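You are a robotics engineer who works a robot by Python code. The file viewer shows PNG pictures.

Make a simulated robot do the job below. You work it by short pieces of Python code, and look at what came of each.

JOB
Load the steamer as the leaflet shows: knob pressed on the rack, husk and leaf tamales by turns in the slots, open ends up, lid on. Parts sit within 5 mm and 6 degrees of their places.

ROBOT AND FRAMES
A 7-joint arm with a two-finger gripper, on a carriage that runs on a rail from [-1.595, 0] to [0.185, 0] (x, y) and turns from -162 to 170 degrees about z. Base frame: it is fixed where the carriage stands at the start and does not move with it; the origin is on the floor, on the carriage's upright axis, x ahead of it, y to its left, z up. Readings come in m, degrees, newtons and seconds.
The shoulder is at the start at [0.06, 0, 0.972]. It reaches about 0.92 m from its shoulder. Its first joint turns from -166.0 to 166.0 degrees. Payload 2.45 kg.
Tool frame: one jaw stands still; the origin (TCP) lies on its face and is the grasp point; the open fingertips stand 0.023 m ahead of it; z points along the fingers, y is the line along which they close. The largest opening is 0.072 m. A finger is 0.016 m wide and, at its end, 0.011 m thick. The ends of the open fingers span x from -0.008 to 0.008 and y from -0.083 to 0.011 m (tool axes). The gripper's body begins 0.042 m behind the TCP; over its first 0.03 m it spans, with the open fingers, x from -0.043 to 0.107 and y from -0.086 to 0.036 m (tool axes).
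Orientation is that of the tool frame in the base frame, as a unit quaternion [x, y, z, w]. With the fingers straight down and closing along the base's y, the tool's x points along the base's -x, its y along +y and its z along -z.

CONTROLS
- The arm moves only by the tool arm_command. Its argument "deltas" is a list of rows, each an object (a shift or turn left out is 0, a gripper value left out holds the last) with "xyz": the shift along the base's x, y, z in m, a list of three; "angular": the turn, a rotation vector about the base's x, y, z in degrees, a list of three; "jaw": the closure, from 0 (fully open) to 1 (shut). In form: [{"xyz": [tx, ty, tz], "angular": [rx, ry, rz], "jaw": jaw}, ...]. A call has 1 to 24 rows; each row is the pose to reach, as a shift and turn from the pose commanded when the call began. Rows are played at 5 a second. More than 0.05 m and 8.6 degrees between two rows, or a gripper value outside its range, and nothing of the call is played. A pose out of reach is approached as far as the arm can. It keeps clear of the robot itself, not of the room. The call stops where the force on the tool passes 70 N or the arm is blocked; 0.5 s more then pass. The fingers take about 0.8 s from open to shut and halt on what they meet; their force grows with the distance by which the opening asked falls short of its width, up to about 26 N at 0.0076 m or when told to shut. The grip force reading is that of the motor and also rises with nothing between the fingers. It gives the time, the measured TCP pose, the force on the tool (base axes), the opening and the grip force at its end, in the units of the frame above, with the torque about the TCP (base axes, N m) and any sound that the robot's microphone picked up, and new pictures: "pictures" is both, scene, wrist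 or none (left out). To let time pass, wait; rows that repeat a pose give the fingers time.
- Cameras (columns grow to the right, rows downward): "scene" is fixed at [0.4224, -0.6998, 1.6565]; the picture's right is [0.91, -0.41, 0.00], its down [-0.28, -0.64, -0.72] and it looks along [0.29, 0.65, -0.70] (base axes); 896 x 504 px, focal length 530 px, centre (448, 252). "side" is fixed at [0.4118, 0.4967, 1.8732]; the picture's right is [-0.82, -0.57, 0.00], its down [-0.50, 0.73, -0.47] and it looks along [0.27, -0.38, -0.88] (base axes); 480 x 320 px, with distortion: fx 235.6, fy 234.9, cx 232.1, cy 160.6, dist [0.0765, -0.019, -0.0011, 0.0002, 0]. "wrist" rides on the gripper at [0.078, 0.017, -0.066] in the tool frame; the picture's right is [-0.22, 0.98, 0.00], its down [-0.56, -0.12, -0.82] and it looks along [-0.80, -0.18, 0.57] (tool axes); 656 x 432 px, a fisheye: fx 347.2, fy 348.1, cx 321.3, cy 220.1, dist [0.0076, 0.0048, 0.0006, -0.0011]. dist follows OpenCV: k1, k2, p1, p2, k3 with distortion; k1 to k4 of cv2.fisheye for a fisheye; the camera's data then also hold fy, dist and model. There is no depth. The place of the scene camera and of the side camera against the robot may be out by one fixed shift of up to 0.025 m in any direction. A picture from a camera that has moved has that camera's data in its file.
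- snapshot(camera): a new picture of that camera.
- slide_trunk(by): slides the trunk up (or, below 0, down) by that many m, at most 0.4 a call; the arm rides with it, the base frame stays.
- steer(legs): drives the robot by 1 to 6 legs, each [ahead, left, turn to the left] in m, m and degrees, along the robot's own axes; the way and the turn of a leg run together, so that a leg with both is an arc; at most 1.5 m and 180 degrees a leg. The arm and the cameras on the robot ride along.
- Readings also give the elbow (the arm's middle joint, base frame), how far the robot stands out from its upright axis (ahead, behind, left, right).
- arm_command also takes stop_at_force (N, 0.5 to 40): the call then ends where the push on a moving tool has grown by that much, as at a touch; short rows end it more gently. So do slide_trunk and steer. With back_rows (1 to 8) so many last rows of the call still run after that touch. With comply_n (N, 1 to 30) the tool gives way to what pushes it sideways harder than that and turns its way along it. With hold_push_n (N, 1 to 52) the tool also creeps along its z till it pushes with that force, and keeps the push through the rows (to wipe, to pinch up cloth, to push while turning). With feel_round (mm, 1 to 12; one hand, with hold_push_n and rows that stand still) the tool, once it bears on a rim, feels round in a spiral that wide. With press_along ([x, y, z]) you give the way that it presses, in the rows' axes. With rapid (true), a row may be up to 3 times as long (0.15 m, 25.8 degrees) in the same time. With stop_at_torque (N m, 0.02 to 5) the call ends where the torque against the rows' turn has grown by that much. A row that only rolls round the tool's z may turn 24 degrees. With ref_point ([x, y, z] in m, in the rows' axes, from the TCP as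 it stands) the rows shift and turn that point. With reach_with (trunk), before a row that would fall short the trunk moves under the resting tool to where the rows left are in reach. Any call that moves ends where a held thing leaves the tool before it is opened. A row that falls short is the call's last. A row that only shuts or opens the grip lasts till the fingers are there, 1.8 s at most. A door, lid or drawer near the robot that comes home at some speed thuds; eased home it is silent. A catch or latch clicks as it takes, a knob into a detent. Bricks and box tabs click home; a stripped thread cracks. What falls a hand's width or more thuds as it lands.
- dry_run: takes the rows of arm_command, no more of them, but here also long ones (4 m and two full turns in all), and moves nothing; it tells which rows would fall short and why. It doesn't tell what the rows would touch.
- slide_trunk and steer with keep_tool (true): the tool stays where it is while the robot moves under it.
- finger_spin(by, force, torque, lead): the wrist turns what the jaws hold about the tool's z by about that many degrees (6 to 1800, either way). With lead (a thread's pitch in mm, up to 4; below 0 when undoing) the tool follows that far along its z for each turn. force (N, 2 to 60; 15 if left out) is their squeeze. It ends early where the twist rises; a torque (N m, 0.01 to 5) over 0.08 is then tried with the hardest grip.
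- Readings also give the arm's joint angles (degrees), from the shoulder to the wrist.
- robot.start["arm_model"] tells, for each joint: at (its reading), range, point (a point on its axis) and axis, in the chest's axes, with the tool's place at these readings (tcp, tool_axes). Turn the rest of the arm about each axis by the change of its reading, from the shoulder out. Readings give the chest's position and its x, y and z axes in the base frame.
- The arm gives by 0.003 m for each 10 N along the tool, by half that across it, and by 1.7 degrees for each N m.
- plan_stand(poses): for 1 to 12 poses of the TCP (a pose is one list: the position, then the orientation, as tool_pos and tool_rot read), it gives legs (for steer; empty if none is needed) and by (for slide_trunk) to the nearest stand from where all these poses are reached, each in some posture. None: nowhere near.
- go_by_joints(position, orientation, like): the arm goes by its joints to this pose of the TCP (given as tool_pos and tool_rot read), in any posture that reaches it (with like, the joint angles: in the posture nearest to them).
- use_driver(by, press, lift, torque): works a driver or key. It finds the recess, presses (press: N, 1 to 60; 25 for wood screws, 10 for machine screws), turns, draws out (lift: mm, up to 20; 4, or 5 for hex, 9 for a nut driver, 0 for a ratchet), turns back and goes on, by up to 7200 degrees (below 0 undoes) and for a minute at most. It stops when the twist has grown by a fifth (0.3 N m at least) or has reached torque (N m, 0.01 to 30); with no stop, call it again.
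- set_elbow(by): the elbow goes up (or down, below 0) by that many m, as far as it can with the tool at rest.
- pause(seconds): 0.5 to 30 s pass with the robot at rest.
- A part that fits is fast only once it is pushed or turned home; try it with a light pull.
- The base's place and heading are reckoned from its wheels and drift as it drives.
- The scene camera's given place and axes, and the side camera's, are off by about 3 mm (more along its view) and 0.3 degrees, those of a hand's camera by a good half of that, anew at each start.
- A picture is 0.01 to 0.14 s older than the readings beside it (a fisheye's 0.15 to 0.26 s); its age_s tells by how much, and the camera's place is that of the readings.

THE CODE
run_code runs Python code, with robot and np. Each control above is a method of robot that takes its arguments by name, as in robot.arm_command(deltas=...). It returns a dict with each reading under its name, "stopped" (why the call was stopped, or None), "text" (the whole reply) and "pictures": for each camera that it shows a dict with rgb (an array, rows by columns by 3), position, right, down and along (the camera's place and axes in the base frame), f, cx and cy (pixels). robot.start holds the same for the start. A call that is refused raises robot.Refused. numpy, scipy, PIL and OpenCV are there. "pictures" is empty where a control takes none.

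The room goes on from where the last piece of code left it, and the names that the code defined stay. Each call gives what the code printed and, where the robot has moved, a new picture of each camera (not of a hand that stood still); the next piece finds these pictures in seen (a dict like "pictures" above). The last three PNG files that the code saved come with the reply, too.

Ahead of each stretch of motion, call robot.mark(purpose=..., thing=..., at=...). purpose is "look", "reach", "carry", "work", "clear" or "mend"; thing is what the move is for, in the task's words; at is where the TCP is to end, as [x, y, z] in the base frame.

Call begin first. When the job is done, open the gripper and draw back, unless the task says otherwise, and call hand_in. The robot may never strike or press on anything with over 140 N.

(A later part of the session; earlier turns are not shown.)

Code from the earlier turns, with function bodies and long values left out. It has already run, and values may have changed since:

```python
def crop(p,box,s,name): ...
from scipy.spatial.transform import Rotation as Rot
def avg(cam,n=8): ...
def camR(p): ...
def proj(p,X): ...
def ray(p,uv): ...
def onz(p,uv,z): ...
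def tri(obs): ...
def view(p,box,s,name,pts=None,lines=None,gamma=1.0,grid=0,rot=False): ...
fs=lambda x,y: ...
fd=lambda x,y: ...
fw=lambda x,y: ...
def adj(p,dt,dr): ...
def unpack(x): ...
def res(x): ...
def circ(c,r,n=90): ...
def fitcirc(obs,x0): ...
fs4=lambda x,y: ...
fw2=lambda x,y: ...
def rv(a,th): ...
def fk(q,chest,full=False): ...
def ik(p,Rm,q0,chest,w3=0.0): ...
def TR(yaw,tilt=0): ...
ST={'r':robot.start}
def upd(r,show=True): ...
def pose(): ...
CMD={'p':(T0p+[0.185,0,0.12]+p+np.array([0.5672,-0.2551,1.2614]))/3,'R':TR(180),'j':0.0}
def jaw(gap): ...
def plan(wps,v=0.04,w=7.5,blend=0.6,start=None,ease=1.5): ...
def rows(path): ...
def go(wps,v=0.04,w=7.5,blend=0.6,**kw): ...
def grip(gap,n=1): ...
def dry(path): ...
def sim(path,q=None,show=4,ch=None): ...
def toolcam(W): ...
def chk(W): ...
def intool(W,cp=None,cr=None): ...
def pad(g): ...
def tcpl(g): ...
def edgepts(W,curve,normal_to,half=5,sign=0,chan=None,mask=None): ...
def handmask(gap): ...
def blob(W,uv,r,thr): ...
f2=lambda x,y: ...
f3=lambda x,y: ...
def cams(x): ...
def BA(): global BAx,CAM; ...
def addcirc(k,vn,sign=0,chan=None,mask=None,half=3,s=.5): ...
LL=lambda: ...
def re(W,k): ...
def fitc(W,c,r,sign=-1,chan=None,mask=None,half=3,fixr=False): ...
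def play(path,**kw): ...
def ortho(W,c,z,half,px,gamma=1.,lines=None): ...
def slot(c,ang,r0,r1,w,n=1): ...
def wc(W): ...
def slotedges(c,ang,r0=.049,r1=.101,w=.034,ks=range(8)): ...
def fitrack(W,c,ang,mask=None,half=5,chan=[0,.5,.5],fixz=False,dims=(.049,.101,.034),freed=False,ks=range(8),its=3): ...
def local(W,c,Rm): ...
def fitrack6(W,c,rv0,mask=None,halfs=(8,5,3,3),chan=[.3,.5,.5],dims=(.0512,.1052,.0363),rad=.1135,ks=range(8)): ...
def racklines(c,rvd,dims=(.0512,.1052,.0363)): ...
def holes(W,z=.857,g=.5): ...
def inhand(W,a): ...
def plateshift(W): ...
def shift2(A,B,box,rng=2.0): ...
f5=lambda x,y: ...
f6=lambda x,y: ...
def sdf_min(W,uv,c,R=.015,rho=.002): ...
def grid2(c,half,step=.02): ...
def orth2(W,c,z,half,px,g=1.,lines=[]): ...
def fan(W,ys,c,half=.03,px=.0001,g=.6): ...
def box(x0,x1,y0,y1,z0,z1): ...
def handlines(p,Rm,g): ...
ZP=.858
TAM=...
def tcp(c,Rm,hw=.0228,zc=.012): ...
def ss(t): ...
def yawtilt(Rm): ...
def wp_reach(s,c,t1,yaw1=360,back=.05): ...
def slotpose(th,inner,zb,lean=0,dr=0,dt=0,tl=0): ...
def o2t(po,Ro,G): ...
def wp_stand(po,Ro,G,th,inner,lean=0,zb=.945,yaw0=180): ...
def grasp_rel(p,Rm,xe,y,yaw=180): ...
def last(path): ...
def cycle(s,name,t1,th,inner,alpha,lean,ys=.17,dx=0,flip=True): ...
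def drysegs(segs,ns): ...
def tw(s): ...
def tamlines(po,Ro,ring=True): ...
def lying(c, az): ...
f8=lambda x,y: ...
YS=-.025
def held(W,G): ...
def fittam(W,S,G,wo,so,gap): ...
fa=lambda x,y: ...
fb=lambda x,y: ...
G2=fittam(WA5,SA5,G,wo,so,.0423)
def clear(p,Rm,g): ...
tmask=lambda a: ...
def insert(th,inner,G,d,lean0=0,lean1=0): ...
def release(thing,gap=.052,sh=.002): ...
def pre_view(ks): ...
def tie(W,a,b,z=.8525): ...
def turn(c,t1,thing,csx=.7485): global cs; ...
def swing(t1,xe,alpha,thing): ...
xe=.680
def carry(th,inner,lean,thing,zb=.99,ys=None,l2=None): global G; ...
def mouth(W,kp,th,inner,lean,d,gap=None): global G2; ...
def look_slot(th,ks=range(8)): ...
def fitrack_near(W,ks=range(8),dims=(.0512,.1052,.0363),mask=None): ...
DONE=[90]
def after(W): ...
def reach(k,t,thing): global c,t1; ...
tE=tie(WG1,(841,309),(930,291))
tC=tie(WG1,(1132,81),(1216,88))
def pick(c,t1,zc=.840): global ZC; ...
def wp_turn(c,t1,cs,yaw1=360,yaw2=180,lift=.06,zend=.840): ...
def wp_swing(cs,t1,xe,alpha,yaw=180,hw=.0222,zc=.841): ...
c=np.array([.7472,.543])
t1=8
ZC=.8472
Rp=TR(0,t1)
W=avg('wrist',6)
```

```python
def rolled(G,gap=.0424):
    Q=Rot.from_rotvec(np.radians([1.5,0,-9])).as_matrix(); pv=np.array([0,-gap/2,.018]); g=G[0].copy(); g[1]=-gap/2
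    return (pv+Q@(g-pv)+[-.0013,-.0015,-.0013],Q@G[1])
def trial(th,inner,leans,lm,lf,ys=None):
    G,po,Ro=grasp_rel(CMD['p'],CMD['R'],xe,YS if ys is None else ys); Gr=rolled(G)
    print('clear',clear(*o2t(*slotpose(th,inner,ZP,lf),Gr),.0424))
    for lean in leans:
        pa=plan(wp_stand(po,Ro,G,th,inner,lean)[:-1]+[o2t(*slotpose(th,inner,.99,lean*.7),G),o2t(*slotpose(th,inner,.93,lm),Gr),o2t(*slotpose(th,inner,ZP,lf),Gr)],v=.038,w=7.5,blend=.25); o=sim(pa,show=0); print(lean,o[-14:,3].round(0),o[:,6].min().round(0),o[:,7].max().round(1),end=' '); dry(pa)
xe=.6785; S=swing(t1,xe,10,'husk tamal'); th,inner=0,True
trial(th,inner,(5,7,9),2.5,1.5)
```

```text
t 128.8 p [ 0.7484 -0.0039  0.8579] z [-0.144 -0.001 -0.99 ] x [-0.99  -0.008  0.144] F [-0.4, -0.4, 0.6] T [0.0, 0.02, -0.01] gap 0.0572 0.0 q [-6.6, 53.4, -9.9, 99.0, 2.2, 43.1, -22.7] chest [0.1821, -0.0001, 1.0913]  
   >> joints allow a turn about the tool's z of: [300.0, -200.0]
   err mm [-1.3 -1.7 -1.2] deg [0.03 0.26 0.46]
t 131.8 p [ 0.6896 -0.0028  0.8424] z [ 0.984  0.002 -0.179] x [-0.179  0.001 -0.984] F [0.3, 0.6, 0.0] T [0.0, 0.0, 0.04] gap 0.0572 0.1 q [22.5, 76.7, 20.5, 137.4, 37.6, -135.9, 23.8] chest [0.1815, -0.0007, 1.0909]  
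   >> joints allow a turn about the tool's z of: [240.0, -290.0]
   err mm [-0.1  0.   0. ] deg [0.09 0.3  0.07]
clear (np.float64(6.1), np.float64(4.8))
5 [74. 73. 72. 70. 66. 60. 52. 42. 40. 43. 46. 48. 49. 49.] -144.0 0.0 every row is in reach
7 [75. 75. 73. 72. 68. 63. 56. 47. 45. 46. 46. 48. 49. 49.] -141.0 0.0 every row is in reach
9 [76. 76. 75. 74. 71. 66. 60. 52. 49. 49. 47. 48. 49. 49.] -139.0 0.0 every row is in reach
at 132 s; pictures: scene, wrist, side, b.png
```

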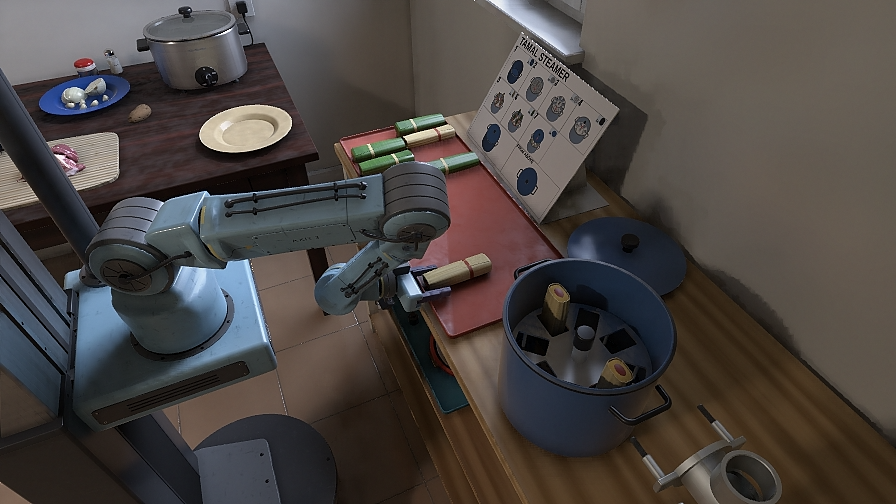

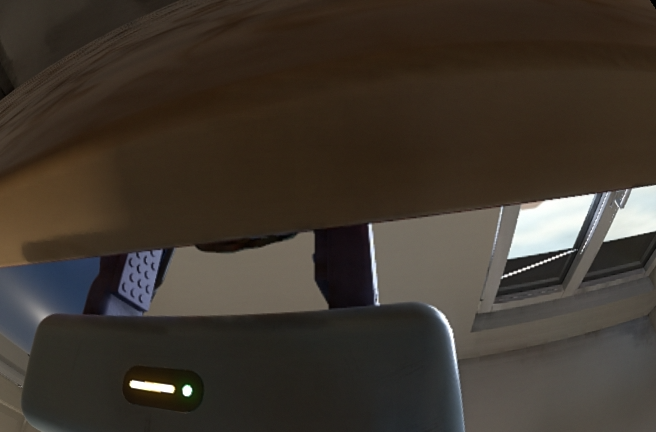

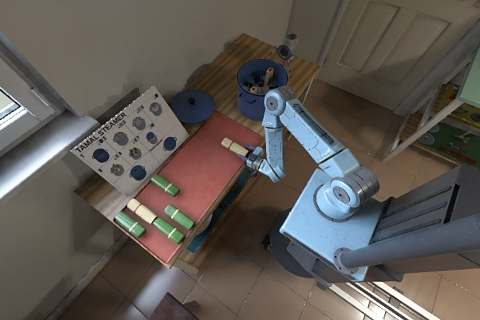

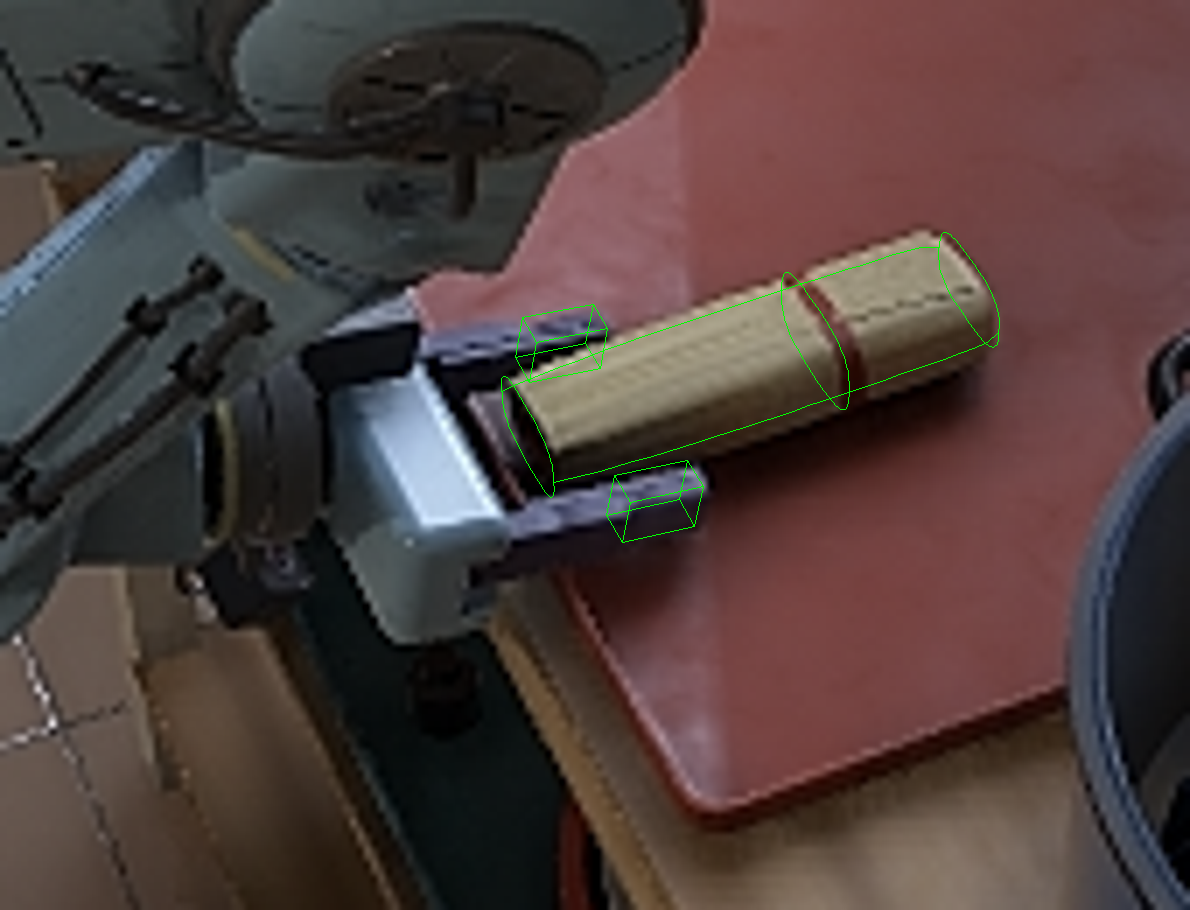

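```python
WG5,SG5=carry(th,inner,4,'husk tamal')
```

```text
t 132.9 p [ 0.6896 -0.0027  0.8419] z [ 0.985  0.    -0.173] x [-0.173  0.    -0.985] F [0.5, 0.1, 1.6] T [-0.01, 0.02, 0.02] gap 0.0424 25.2 q [22.9, 77.3, 21.0, 137.3, 38.1, -136.9, 23.7] chest [0.1815, -0.0007, 1.0909]  
   >> mean force: [0.16, 0.09, 0.08]
   >> joints allow a turn about the tool's z of: [240.0, -290.0]
   err mm [-0.1  0.1 -0.5] deg [-0.   -0.02  0.  ]
24
t 138.4 p [ 0.8602 -0.3415  1.1208] z [ 0.046 -0.179 -0.983] x [-0.01  -0.984  0.179] F [0.2, 0.0, -1.1] T [0.03, 0.06, 0.0] gap 0.0424 26.0 q [27.9, 55.8, 3.2, 39.2, -38.8, 93.6, -142.5] chest [0.1821, -0.0003, 1.0911]  
   >> joints allow a turn about the tool's z of: [340.0, -30.0]
   err mm [-0.3  0.4 -0.8] deg [-0.31  0.11 -0.1 ]
cam-derived err [ 1.1  1.8 -1.7] [-0.25  0.13  0.17]
at 138 s; pictures: scene, wrist, side, a.png, b.png
```

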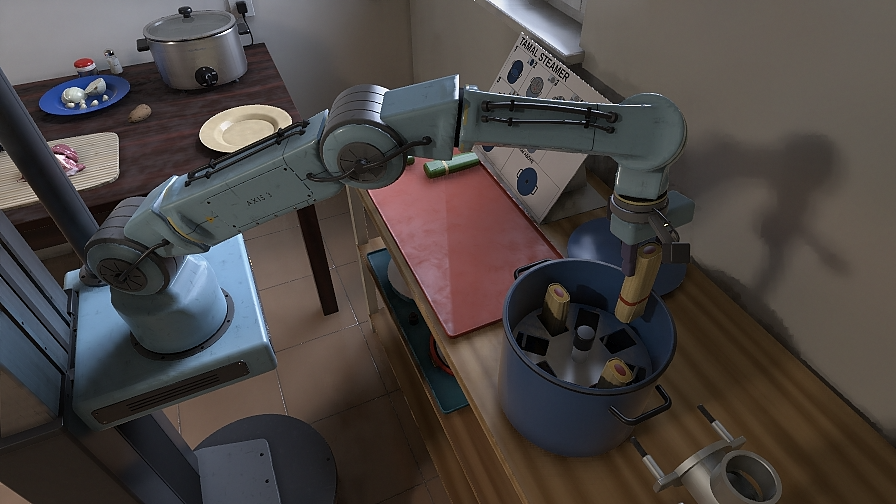

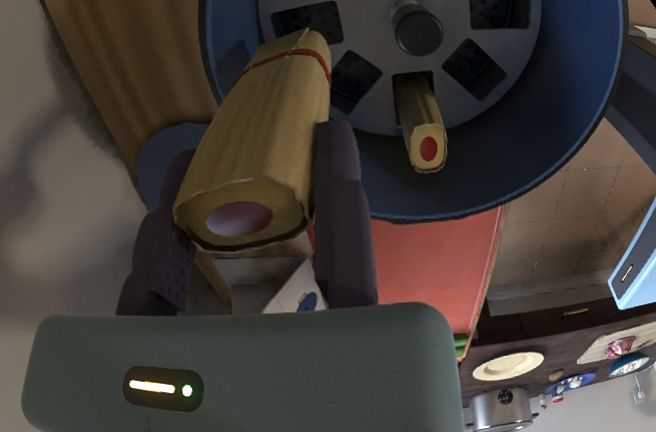

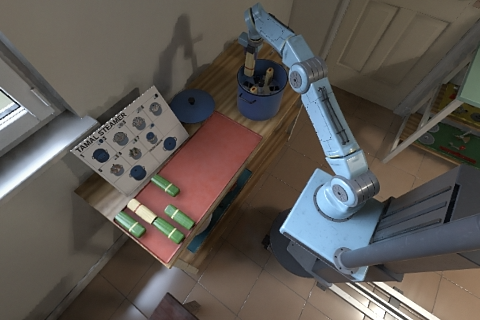

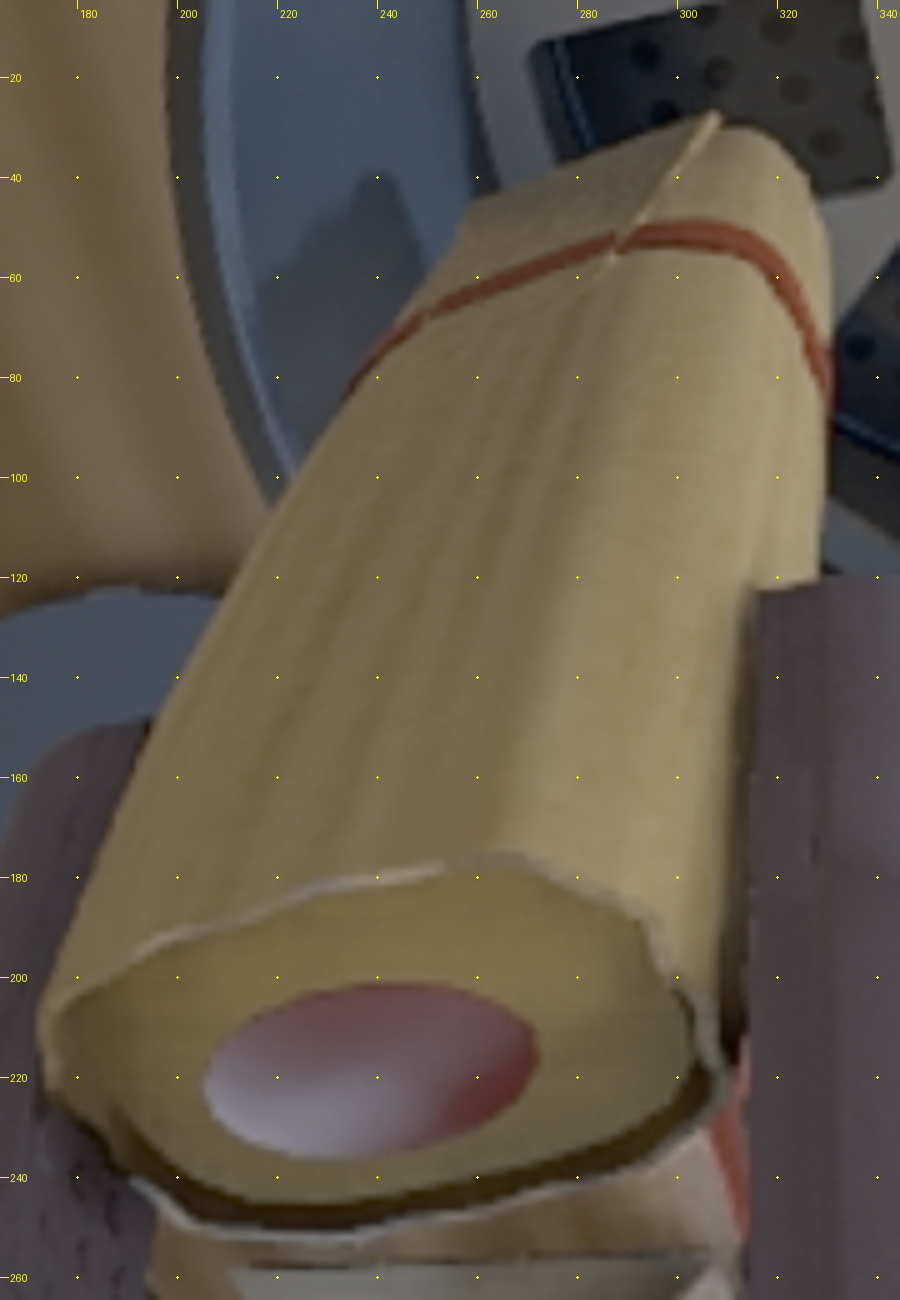

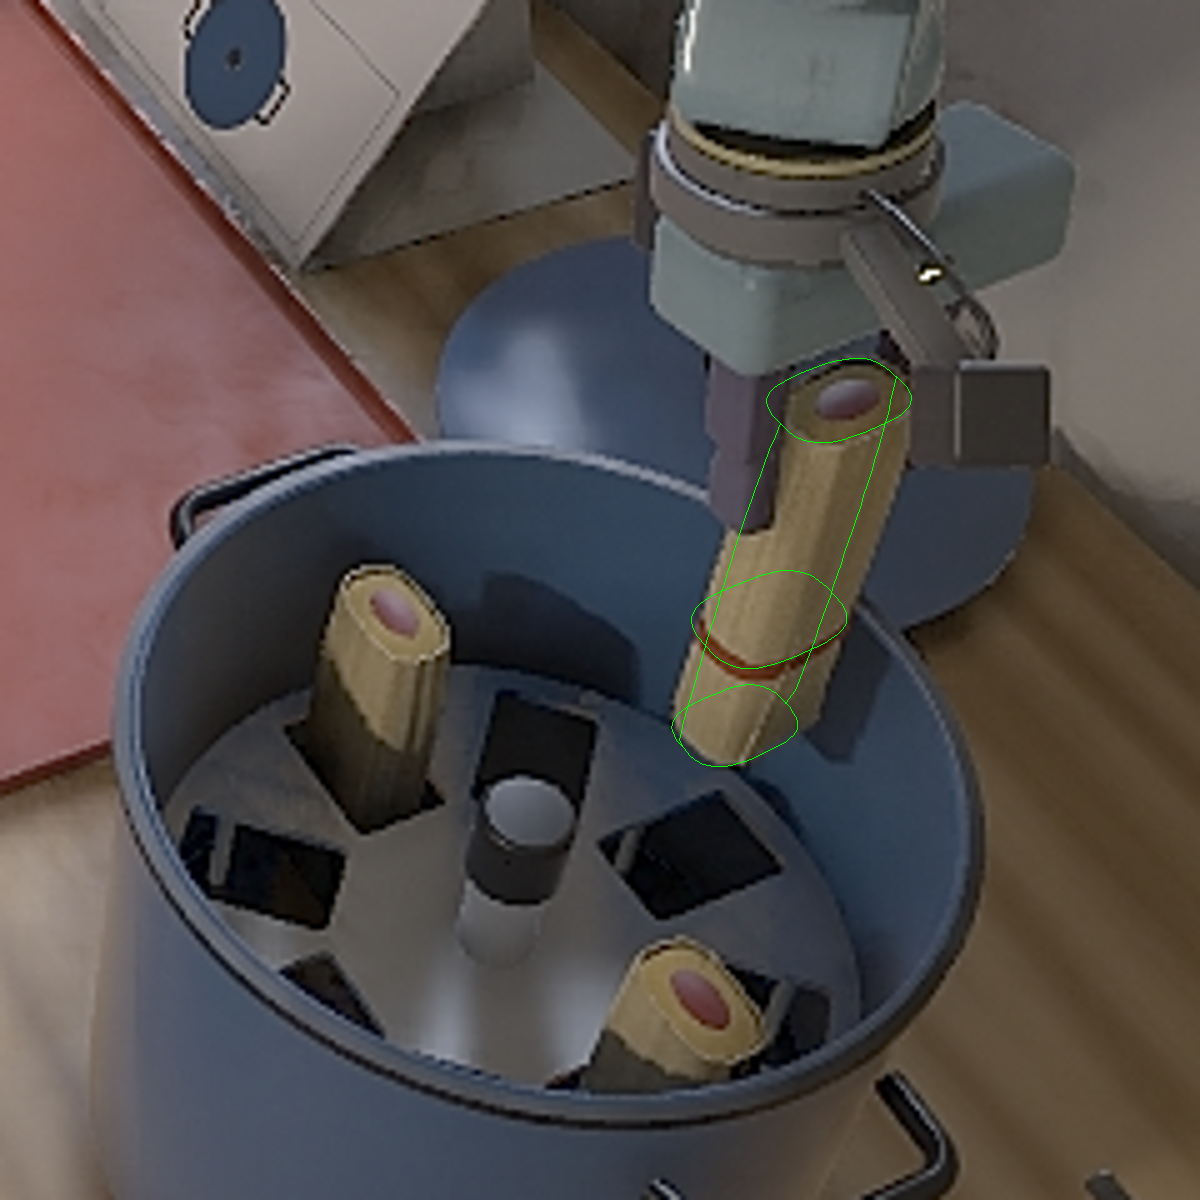

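```python
W=mouth(WG5,[(718,111),(468,206),(620,241),(428,315),(371,1069)],th,inner,1.5,[-.001,-.0018])
```

```text
shift [-2.1 -1.8 -1.3] rot [ 1.5 -0.2 -8.6] px [1.  0.3] end moved [-2.5 -1.9 -1.3] res [ 1.8 -0.8 -2.3  1.5  1.9 -1.2 -0.8  0.4  0.3 -0.2]
clear (np.float64(4.0), np.float64(6.1)) (np.float64(261.2798628780447), np.float64(10.194907159475724))
every row is in reach
t 139.7 p [ 0.8604 -0.3426  1.0599] z [ 0.003 -0.171 -0.985] x [-0.149 -0.974  0.169] F [-0.2, 0.1, -0.9] T [0.04, 0.03, 0.0] gap 0.0424 25.1 q [27.4, 58.8, 2.0, 43.2, -36.7, 87.7, -130.8] chest [0.1822, -0.0003, 1.0911]  
   >> joints allow a turn about the tool's z of: [340.0, -40.0]
   err mm [-0.8 -0.2 -2.4] deg [ 0.23 -0.1   0.32]
cam-derived err [-0.2  0.7 -1.6] [ 0.07 -0.01  0.32]
rack [ 0.8105 -0.3439  0.9212 -0.0527] 53 0.08 end [ 0.8871 -0.3476  0.9294] dr,dt mm -1.3 -3.5 dxy [-1.255  -3.5473] axis [ 0.0263  0.0013 -0.9997]
at 140 s; pictures: scene, wrist, side, a.png, b.png
```

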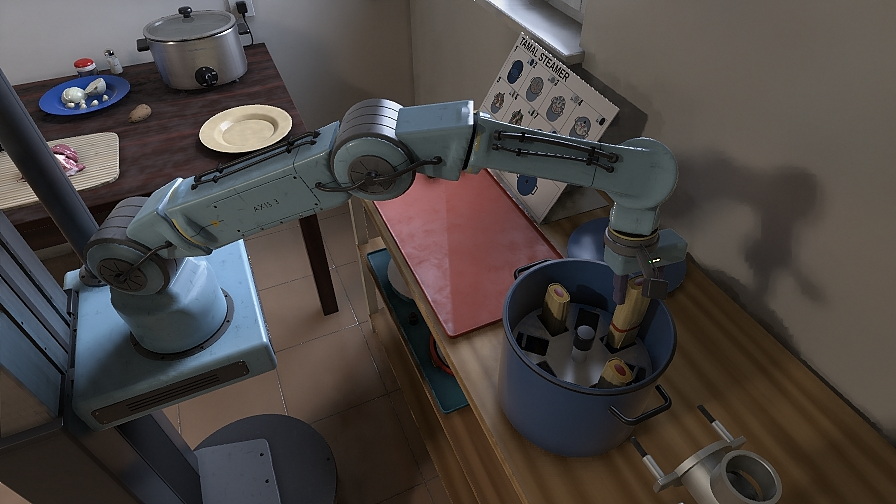

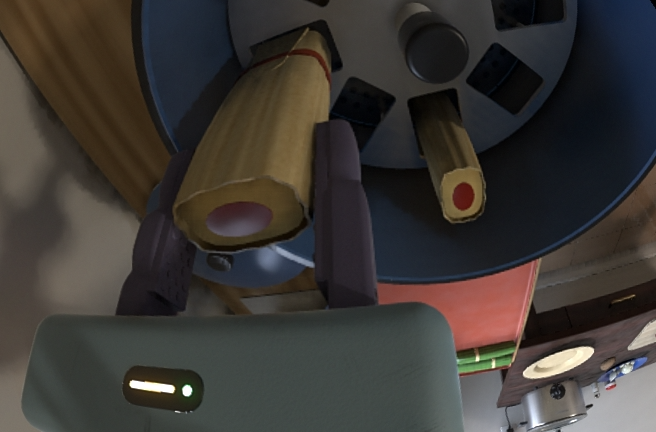

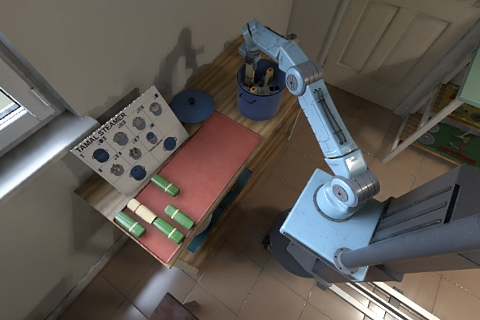

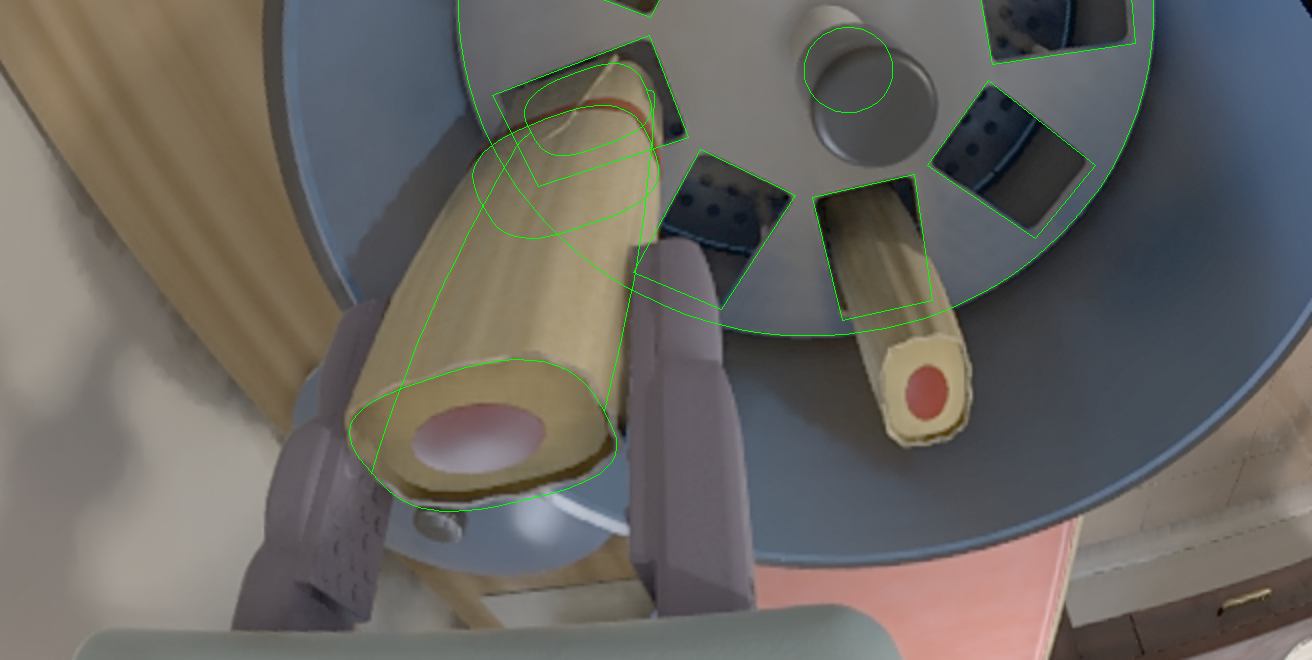

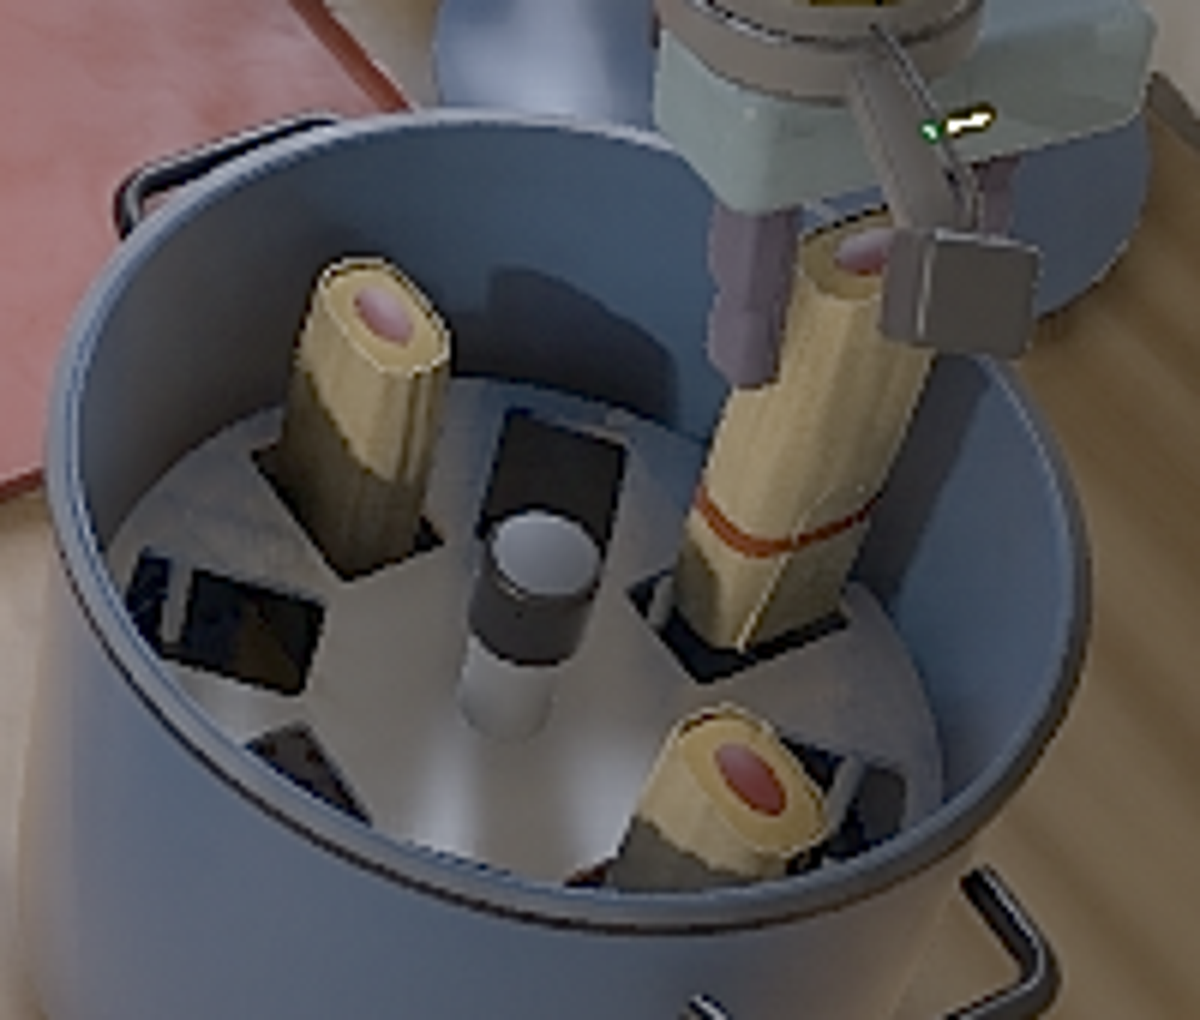

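```python
f7=lambda x,y:np.array([495+x/6-.5,240+y/6-.5])
a=onz(CAM['S'],f7(742,650),.9228+.0142); b=onz(CAM['S'],np.array([f7(708,683),f7(847,620),f7(628,592)]),.9228); print(a,b,'flap to near edge',a[1]-b[:2,1].mean())
dt_s=a[1]-b[:2,1].mean()-.0033; print('scene dt',dt_s)
dy=-.0018-(.6*-.0035+.4*np.clip(dt_s,-.005,0)); print(dy)
r=insert(th,inner,G2,[-.001,dy],1.5,1.5)
W=look_slot(th)
```

```text
[ 0.8715 -0.3663  0.937 ] [[ 0.8658 -0.3644  0.9228]
 [ 0.9128 -0.3633  0.9228]
 [ 0.8641 -0.331   0.9228]] flap to near edge -0.0024488009276134592
scene dt -0.005748800927613459
0.0022999999999999995
t 143.8 p [ 0.8617 -0.3373  0.9873] z [ 0.005 -0.174 -0.985] x [-0.149 -0.974  0.171] F [0.6, -0.3, 0.7] T [0.02, -0.01, 0.06] gap 0.0424 25.3 q [27.5, 61.8, 3.0, 49.8, -34.1, 75.9, -123.8] chest [0.1821, -0.0003, 1.0911] STOP stopped in row 18: the force on the tool changed by as much as was asked; the commanded pose now lies on the row's line, as far along as the tool got
   >> joints allow a turn about the tool's z of: [340.0, -50.0]
   >> stopped in row 18: the force on the tool changed by as much as was asked; the commanded pose now lies on the row's line, as far along as the tool got
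cam-derived err [-1.4  2.1 -0.3] [ 0.06 -0.05  0.36]
rack [ 0.8091 -0.3434  0.9228 -0.0246] 35 0.05 end [ 0.8877 -0.3421  0.8563] dr,dt mm -1.2 1.3 dxy [-1.2463  1.3089] axis [ 0.027   0.0011 -0.9996]
at 144 s; pictures: scene, wrist, side, a.png, b.png
```

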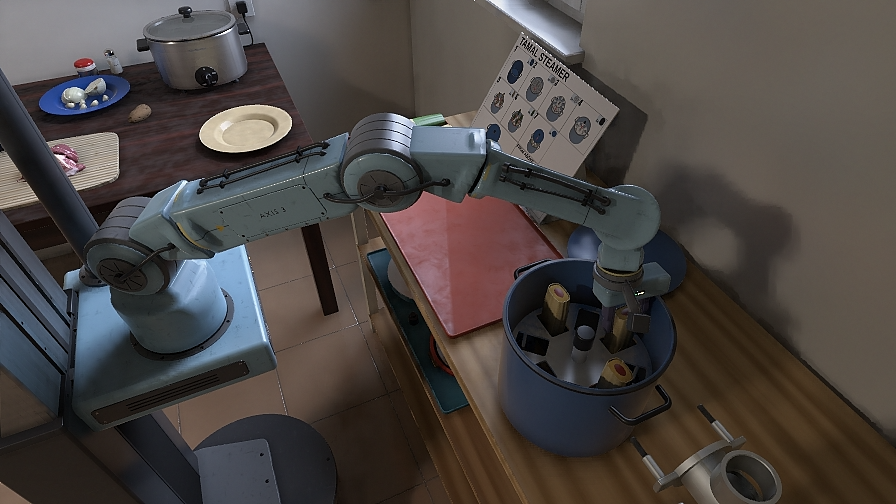

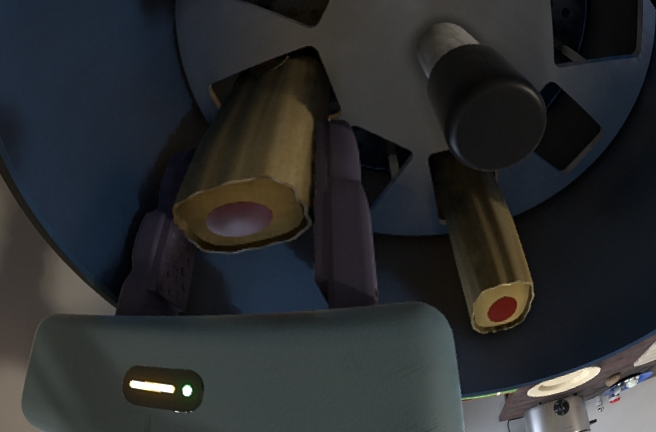

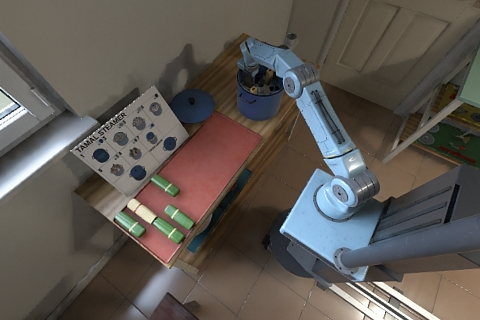

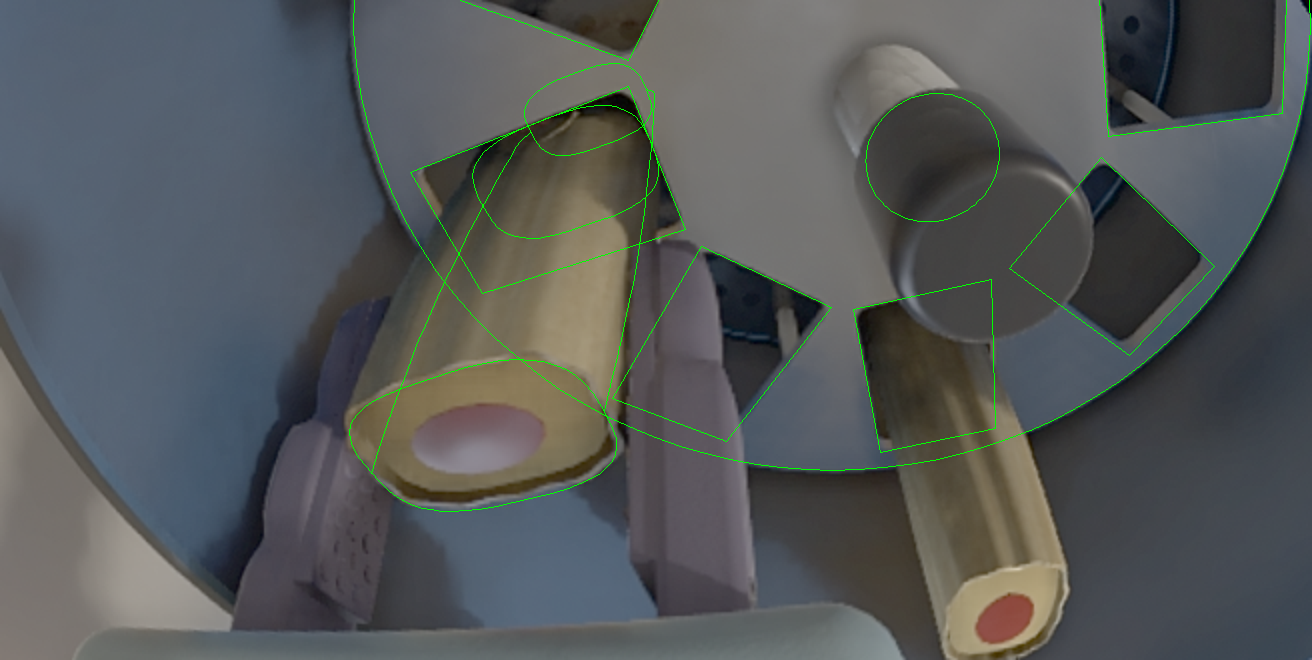

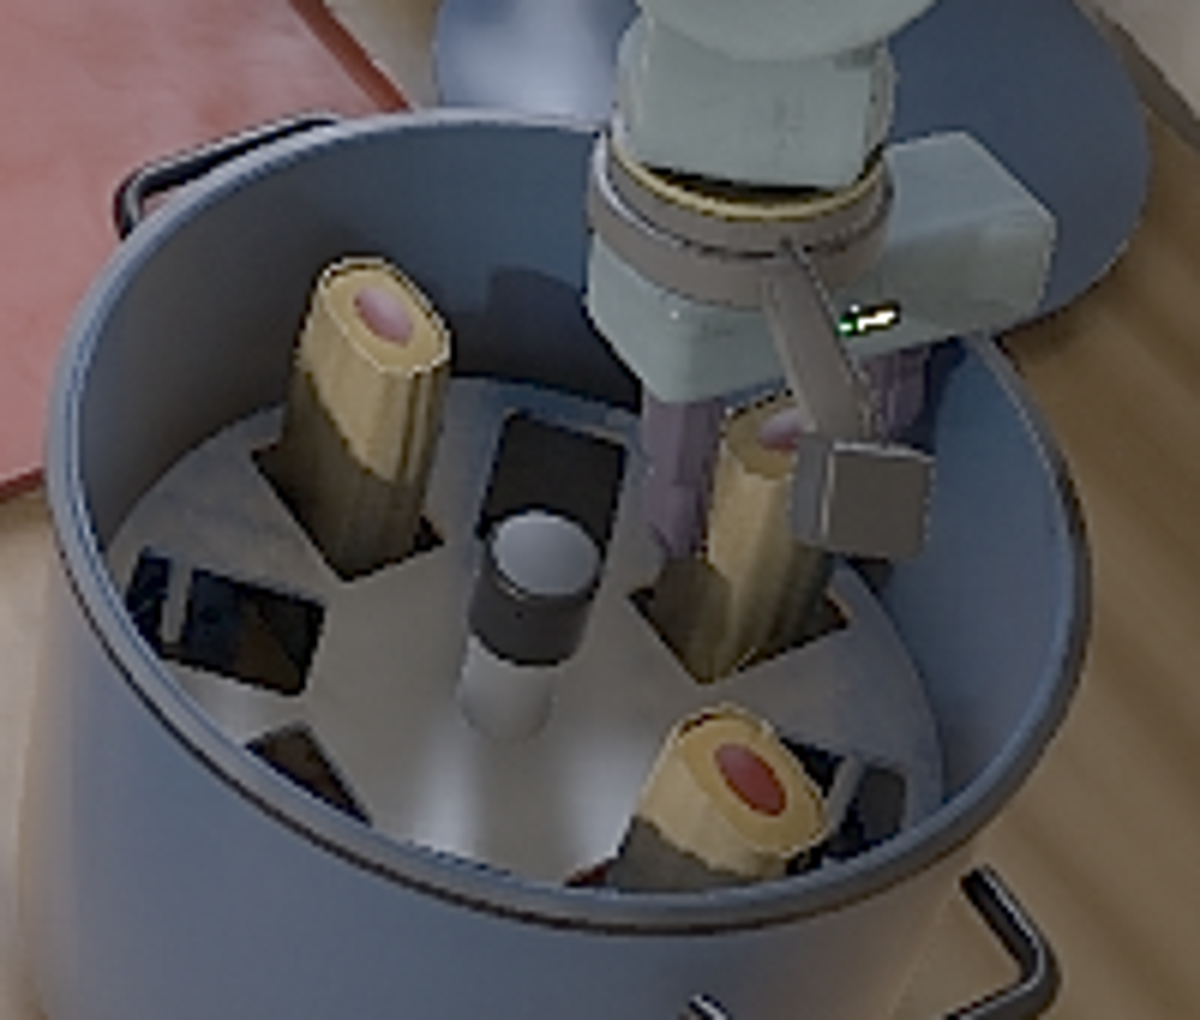

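```python
WG8=release('husk tamal',.046,.0005); DONE.append(0); after(WG8)
TAM['F']=(.895,.4755)
def wp_shift(c,t1,cs,yaw=180,lift=.055):
    Rm=TR(yaw,t1); a=np.array([*c,ZC]); b=np.array([*cs,ZC+.0008])
    return [(tcp(a+[-.002,0,.04],Rm),Rm),(tcp(a+(b-a)*.15+[0,0,lift],Rm),),(tcp(a+(b-a)*.85+[0,0,lift],Rm),),(tcp(b+[0,0,.022],Rm),),(tcp(b,Rm),)]
ZC=.84
def rep(segs,q=None):
    for sg in segs:
        o=sim(sg,q,show=0); q=o[-1,:7]; print('  ',len(sg),'end',q.round(0),'min',o[:,3:7].min(0).round(0),'max',o[:,3:7].max(0).round(0),'err',o[:,7].max().round(1),'step',o[:,8].max().round(0))
for ys in(-.025,.15,.30):
    cF=np.array(TAM['F'])+[-.02,0]; tF_=-38; cs_=[.751-.02,ys]; segs=[plan(wp_reach(CMD,cF,tF_,180,.04)+[(tcp([*cF,.84],TR(180,tF_)),)])]
    segs.append(plan(wp_shift(cF,tF_,cs_),start=last(segs[-1]))); segs.append(plan(wp_swing(cs_,tF_,.678,8),start=last(segs[-1])))
    G_,po,Ro=grasp_rel(*segs[-1][-1][:2],.679,ys); segs.append(plan(wp_stand(po,Ro,G_,180,False),start=last(segs[-1])))
    print(ys); rep(segs); drysegs(segs,(7,5,3,9))
```

```text
t 144.6 p [ 0.8617 -0.3373  0.9874] z [ 0.003 -0.175 -0.984] x [-0.157 -0.972  0.173] F [0.1, -0.3, 1.0] T [-0.04, -0.02, -0.02] gap 0.0464 0.0 q [27.4, 61.8, 2.9, 49.7, -34.1, 76.1, -123.4] chest [0.1821, -0.0003, 1.0911]  
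   >> joints allow a turn about the tool's z of: [340.0, -50.0]
   err mm [-1.2  1.   0. ] deg [-0.02 -0.2  -0.16]
t 145.8 p [ 0.8621 -0.3394  1.0489] z [ 0.003 -0.175 -0.984] x [-0.157 -0.972  0.173] F [0.8, -0.6, 0.1] T [-0.02, 0.0, -0.03] gap 0.0464 0.1 q [27.2, 58.9, 2.1, 44.8, -36.1, 85.5, -128.8] chest [0.182, -0.0003, 1.0911]  
   >> joints allow a turn about the tool's z of: [340.0, -50.0]
   err mm [-0.3 -1.1 -0.9] deg [-0.02 -0.2  -0.16]
cam-derived err [-0.  -0.5 -0.8] [ 0.08 -0.1  -0.21]
-0.025
   25 end [-55.  88. -47.  34.  11.  46.  35.] min [  34.  -36.   14. -126.] max [94. 16. 84. 35.] err 0.0 step 14.0
   17 end [-13.  52. -16. 131.   0. -48.  32.] min [ 36.  -0. -48.  25.] max [131.  17.  45.  34.] err 0.0 step 13.0
   8 end [   4.   74.    3.  137.   58. -149.   56.] min [ 132.    3. -149.   32.] max [140.  58. -52.  56.] err 0.0 step 16.0
   28 end [  47.   37.   20.   86.  -41.   66. -126.] min [  79.  -42. -141. -134.] max [141.  54.  89.  54.] err 0.0 step 20.0
every row is in reach
0.15
   25 end [-55.  88. -47.  34.  11.  46.  35.] min [  34.  -36.   14. -126.] max [94. 16. 84. 35.] err 0.0 step 14.0
   13 end [-42.  54. -21. 124.  16. -33.  36.] min [ 36.  11. -33.  27.] max [124.  18.  45.  36.] err 0.0 step 13.0
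   8 end [-61.  79. -29. 129.  70. -94.  67.] min [124.  18. -94.  36.] max [132.  70. -36.  67.] err 0.0 step 12.0
   29 end [  34.   36.    0.   86.  -25.   63. -136.] min [  79.  -30.  -91. -142.] max [134.  66.  89.  65.] err 0.0 step 16.0
every row is in reach
0.3
   25 end [-55.  88. -47.  34.  11.  46.  35.] min [  34.  -36.   14. -126.] max [94. 16. 84. 35.] err 0.0 step 14.0
   10 end [-63.  61. -31. 107.  22. -11.  35.] min [ 36.  11. -11.  30.] max [107.  22.  45.  35.] err 0.0 step 13.0
   8 end [-91.  90. -51. 112.  70. -43.  49.] min [108.  24. -43.  36.] max [114.  70. -13.  49.] err 0.0 step 8.0
   33 end [  25.   37.  -15.   86.  -14.   62. -145.] min [  67.  -24.  -42. -149.] max [116.  66.  95.  50.] err 0.0 step 15.0
every row is in reach
at 146 s; pictures: scene, wrist, side, c.png
```

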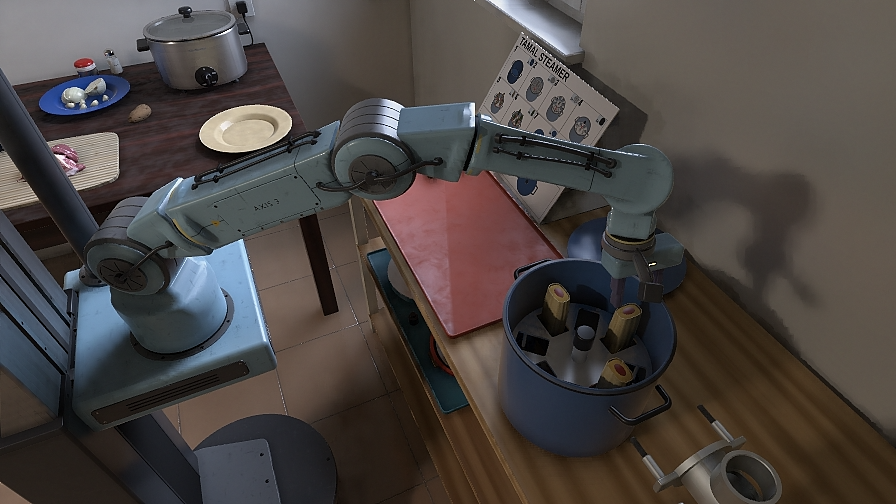

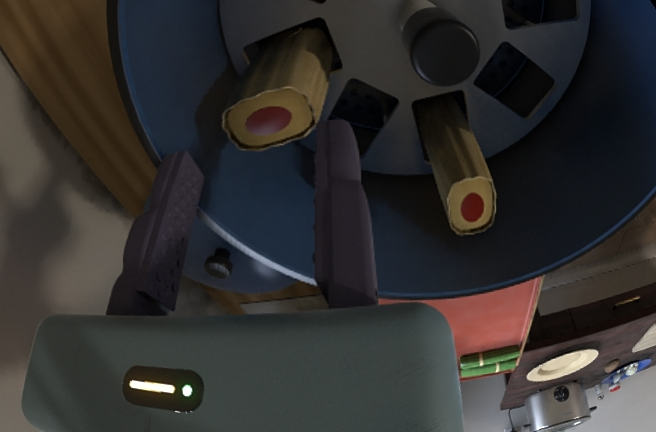

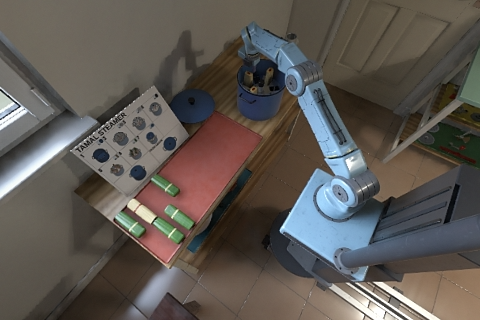

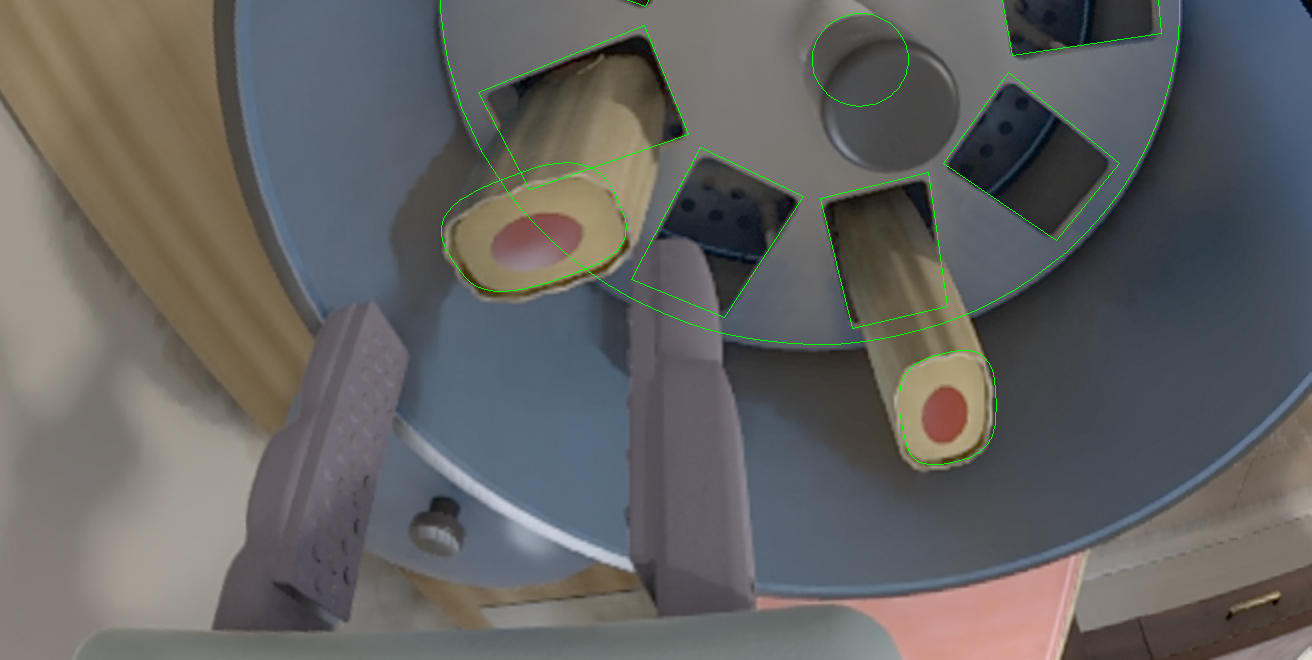

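```python
c=np.array(TAM['F'])+[-.02,0]; t1=-38
robot.mark(purpose='reach',thing='husk tamal',at=[float(a) for a in tcp([*c,.84],TR(180,t1))])
pa=plan(wp_reach(CMD,c,t1,180,.045),v=.043,ease=1.2); print(len(pa)); play(pa)
WF1,S=pre_view('FEH')
```

```text
22
t 150.6 p [0.8571 0.5028 0.8963] z [ 0.613 -0.003 -0.79 ] x [-0.79   0.001 -0.613] F [0.0, 0.8, -0.3] T [0.01, 0.01, 0.01] gap 0.0545 0.0 q [-56.7, 82.2, -44.7, 37.9, 7.3, 47.3, 33.6] chest [0.1821, -0.0003, 1.0911]  
   >> joints allow a turn about the tool's z of: [160.0, -230.0]
   err mm [-2.2  0.1  0.2] deg [-0.07  0.19 -0.15]
cam-derived err [-0.8  2.7 -1.9] [-0.08  0.26 -0.05]
at 151 s; pictures: scene, wrist, side, a.png, b.png
```

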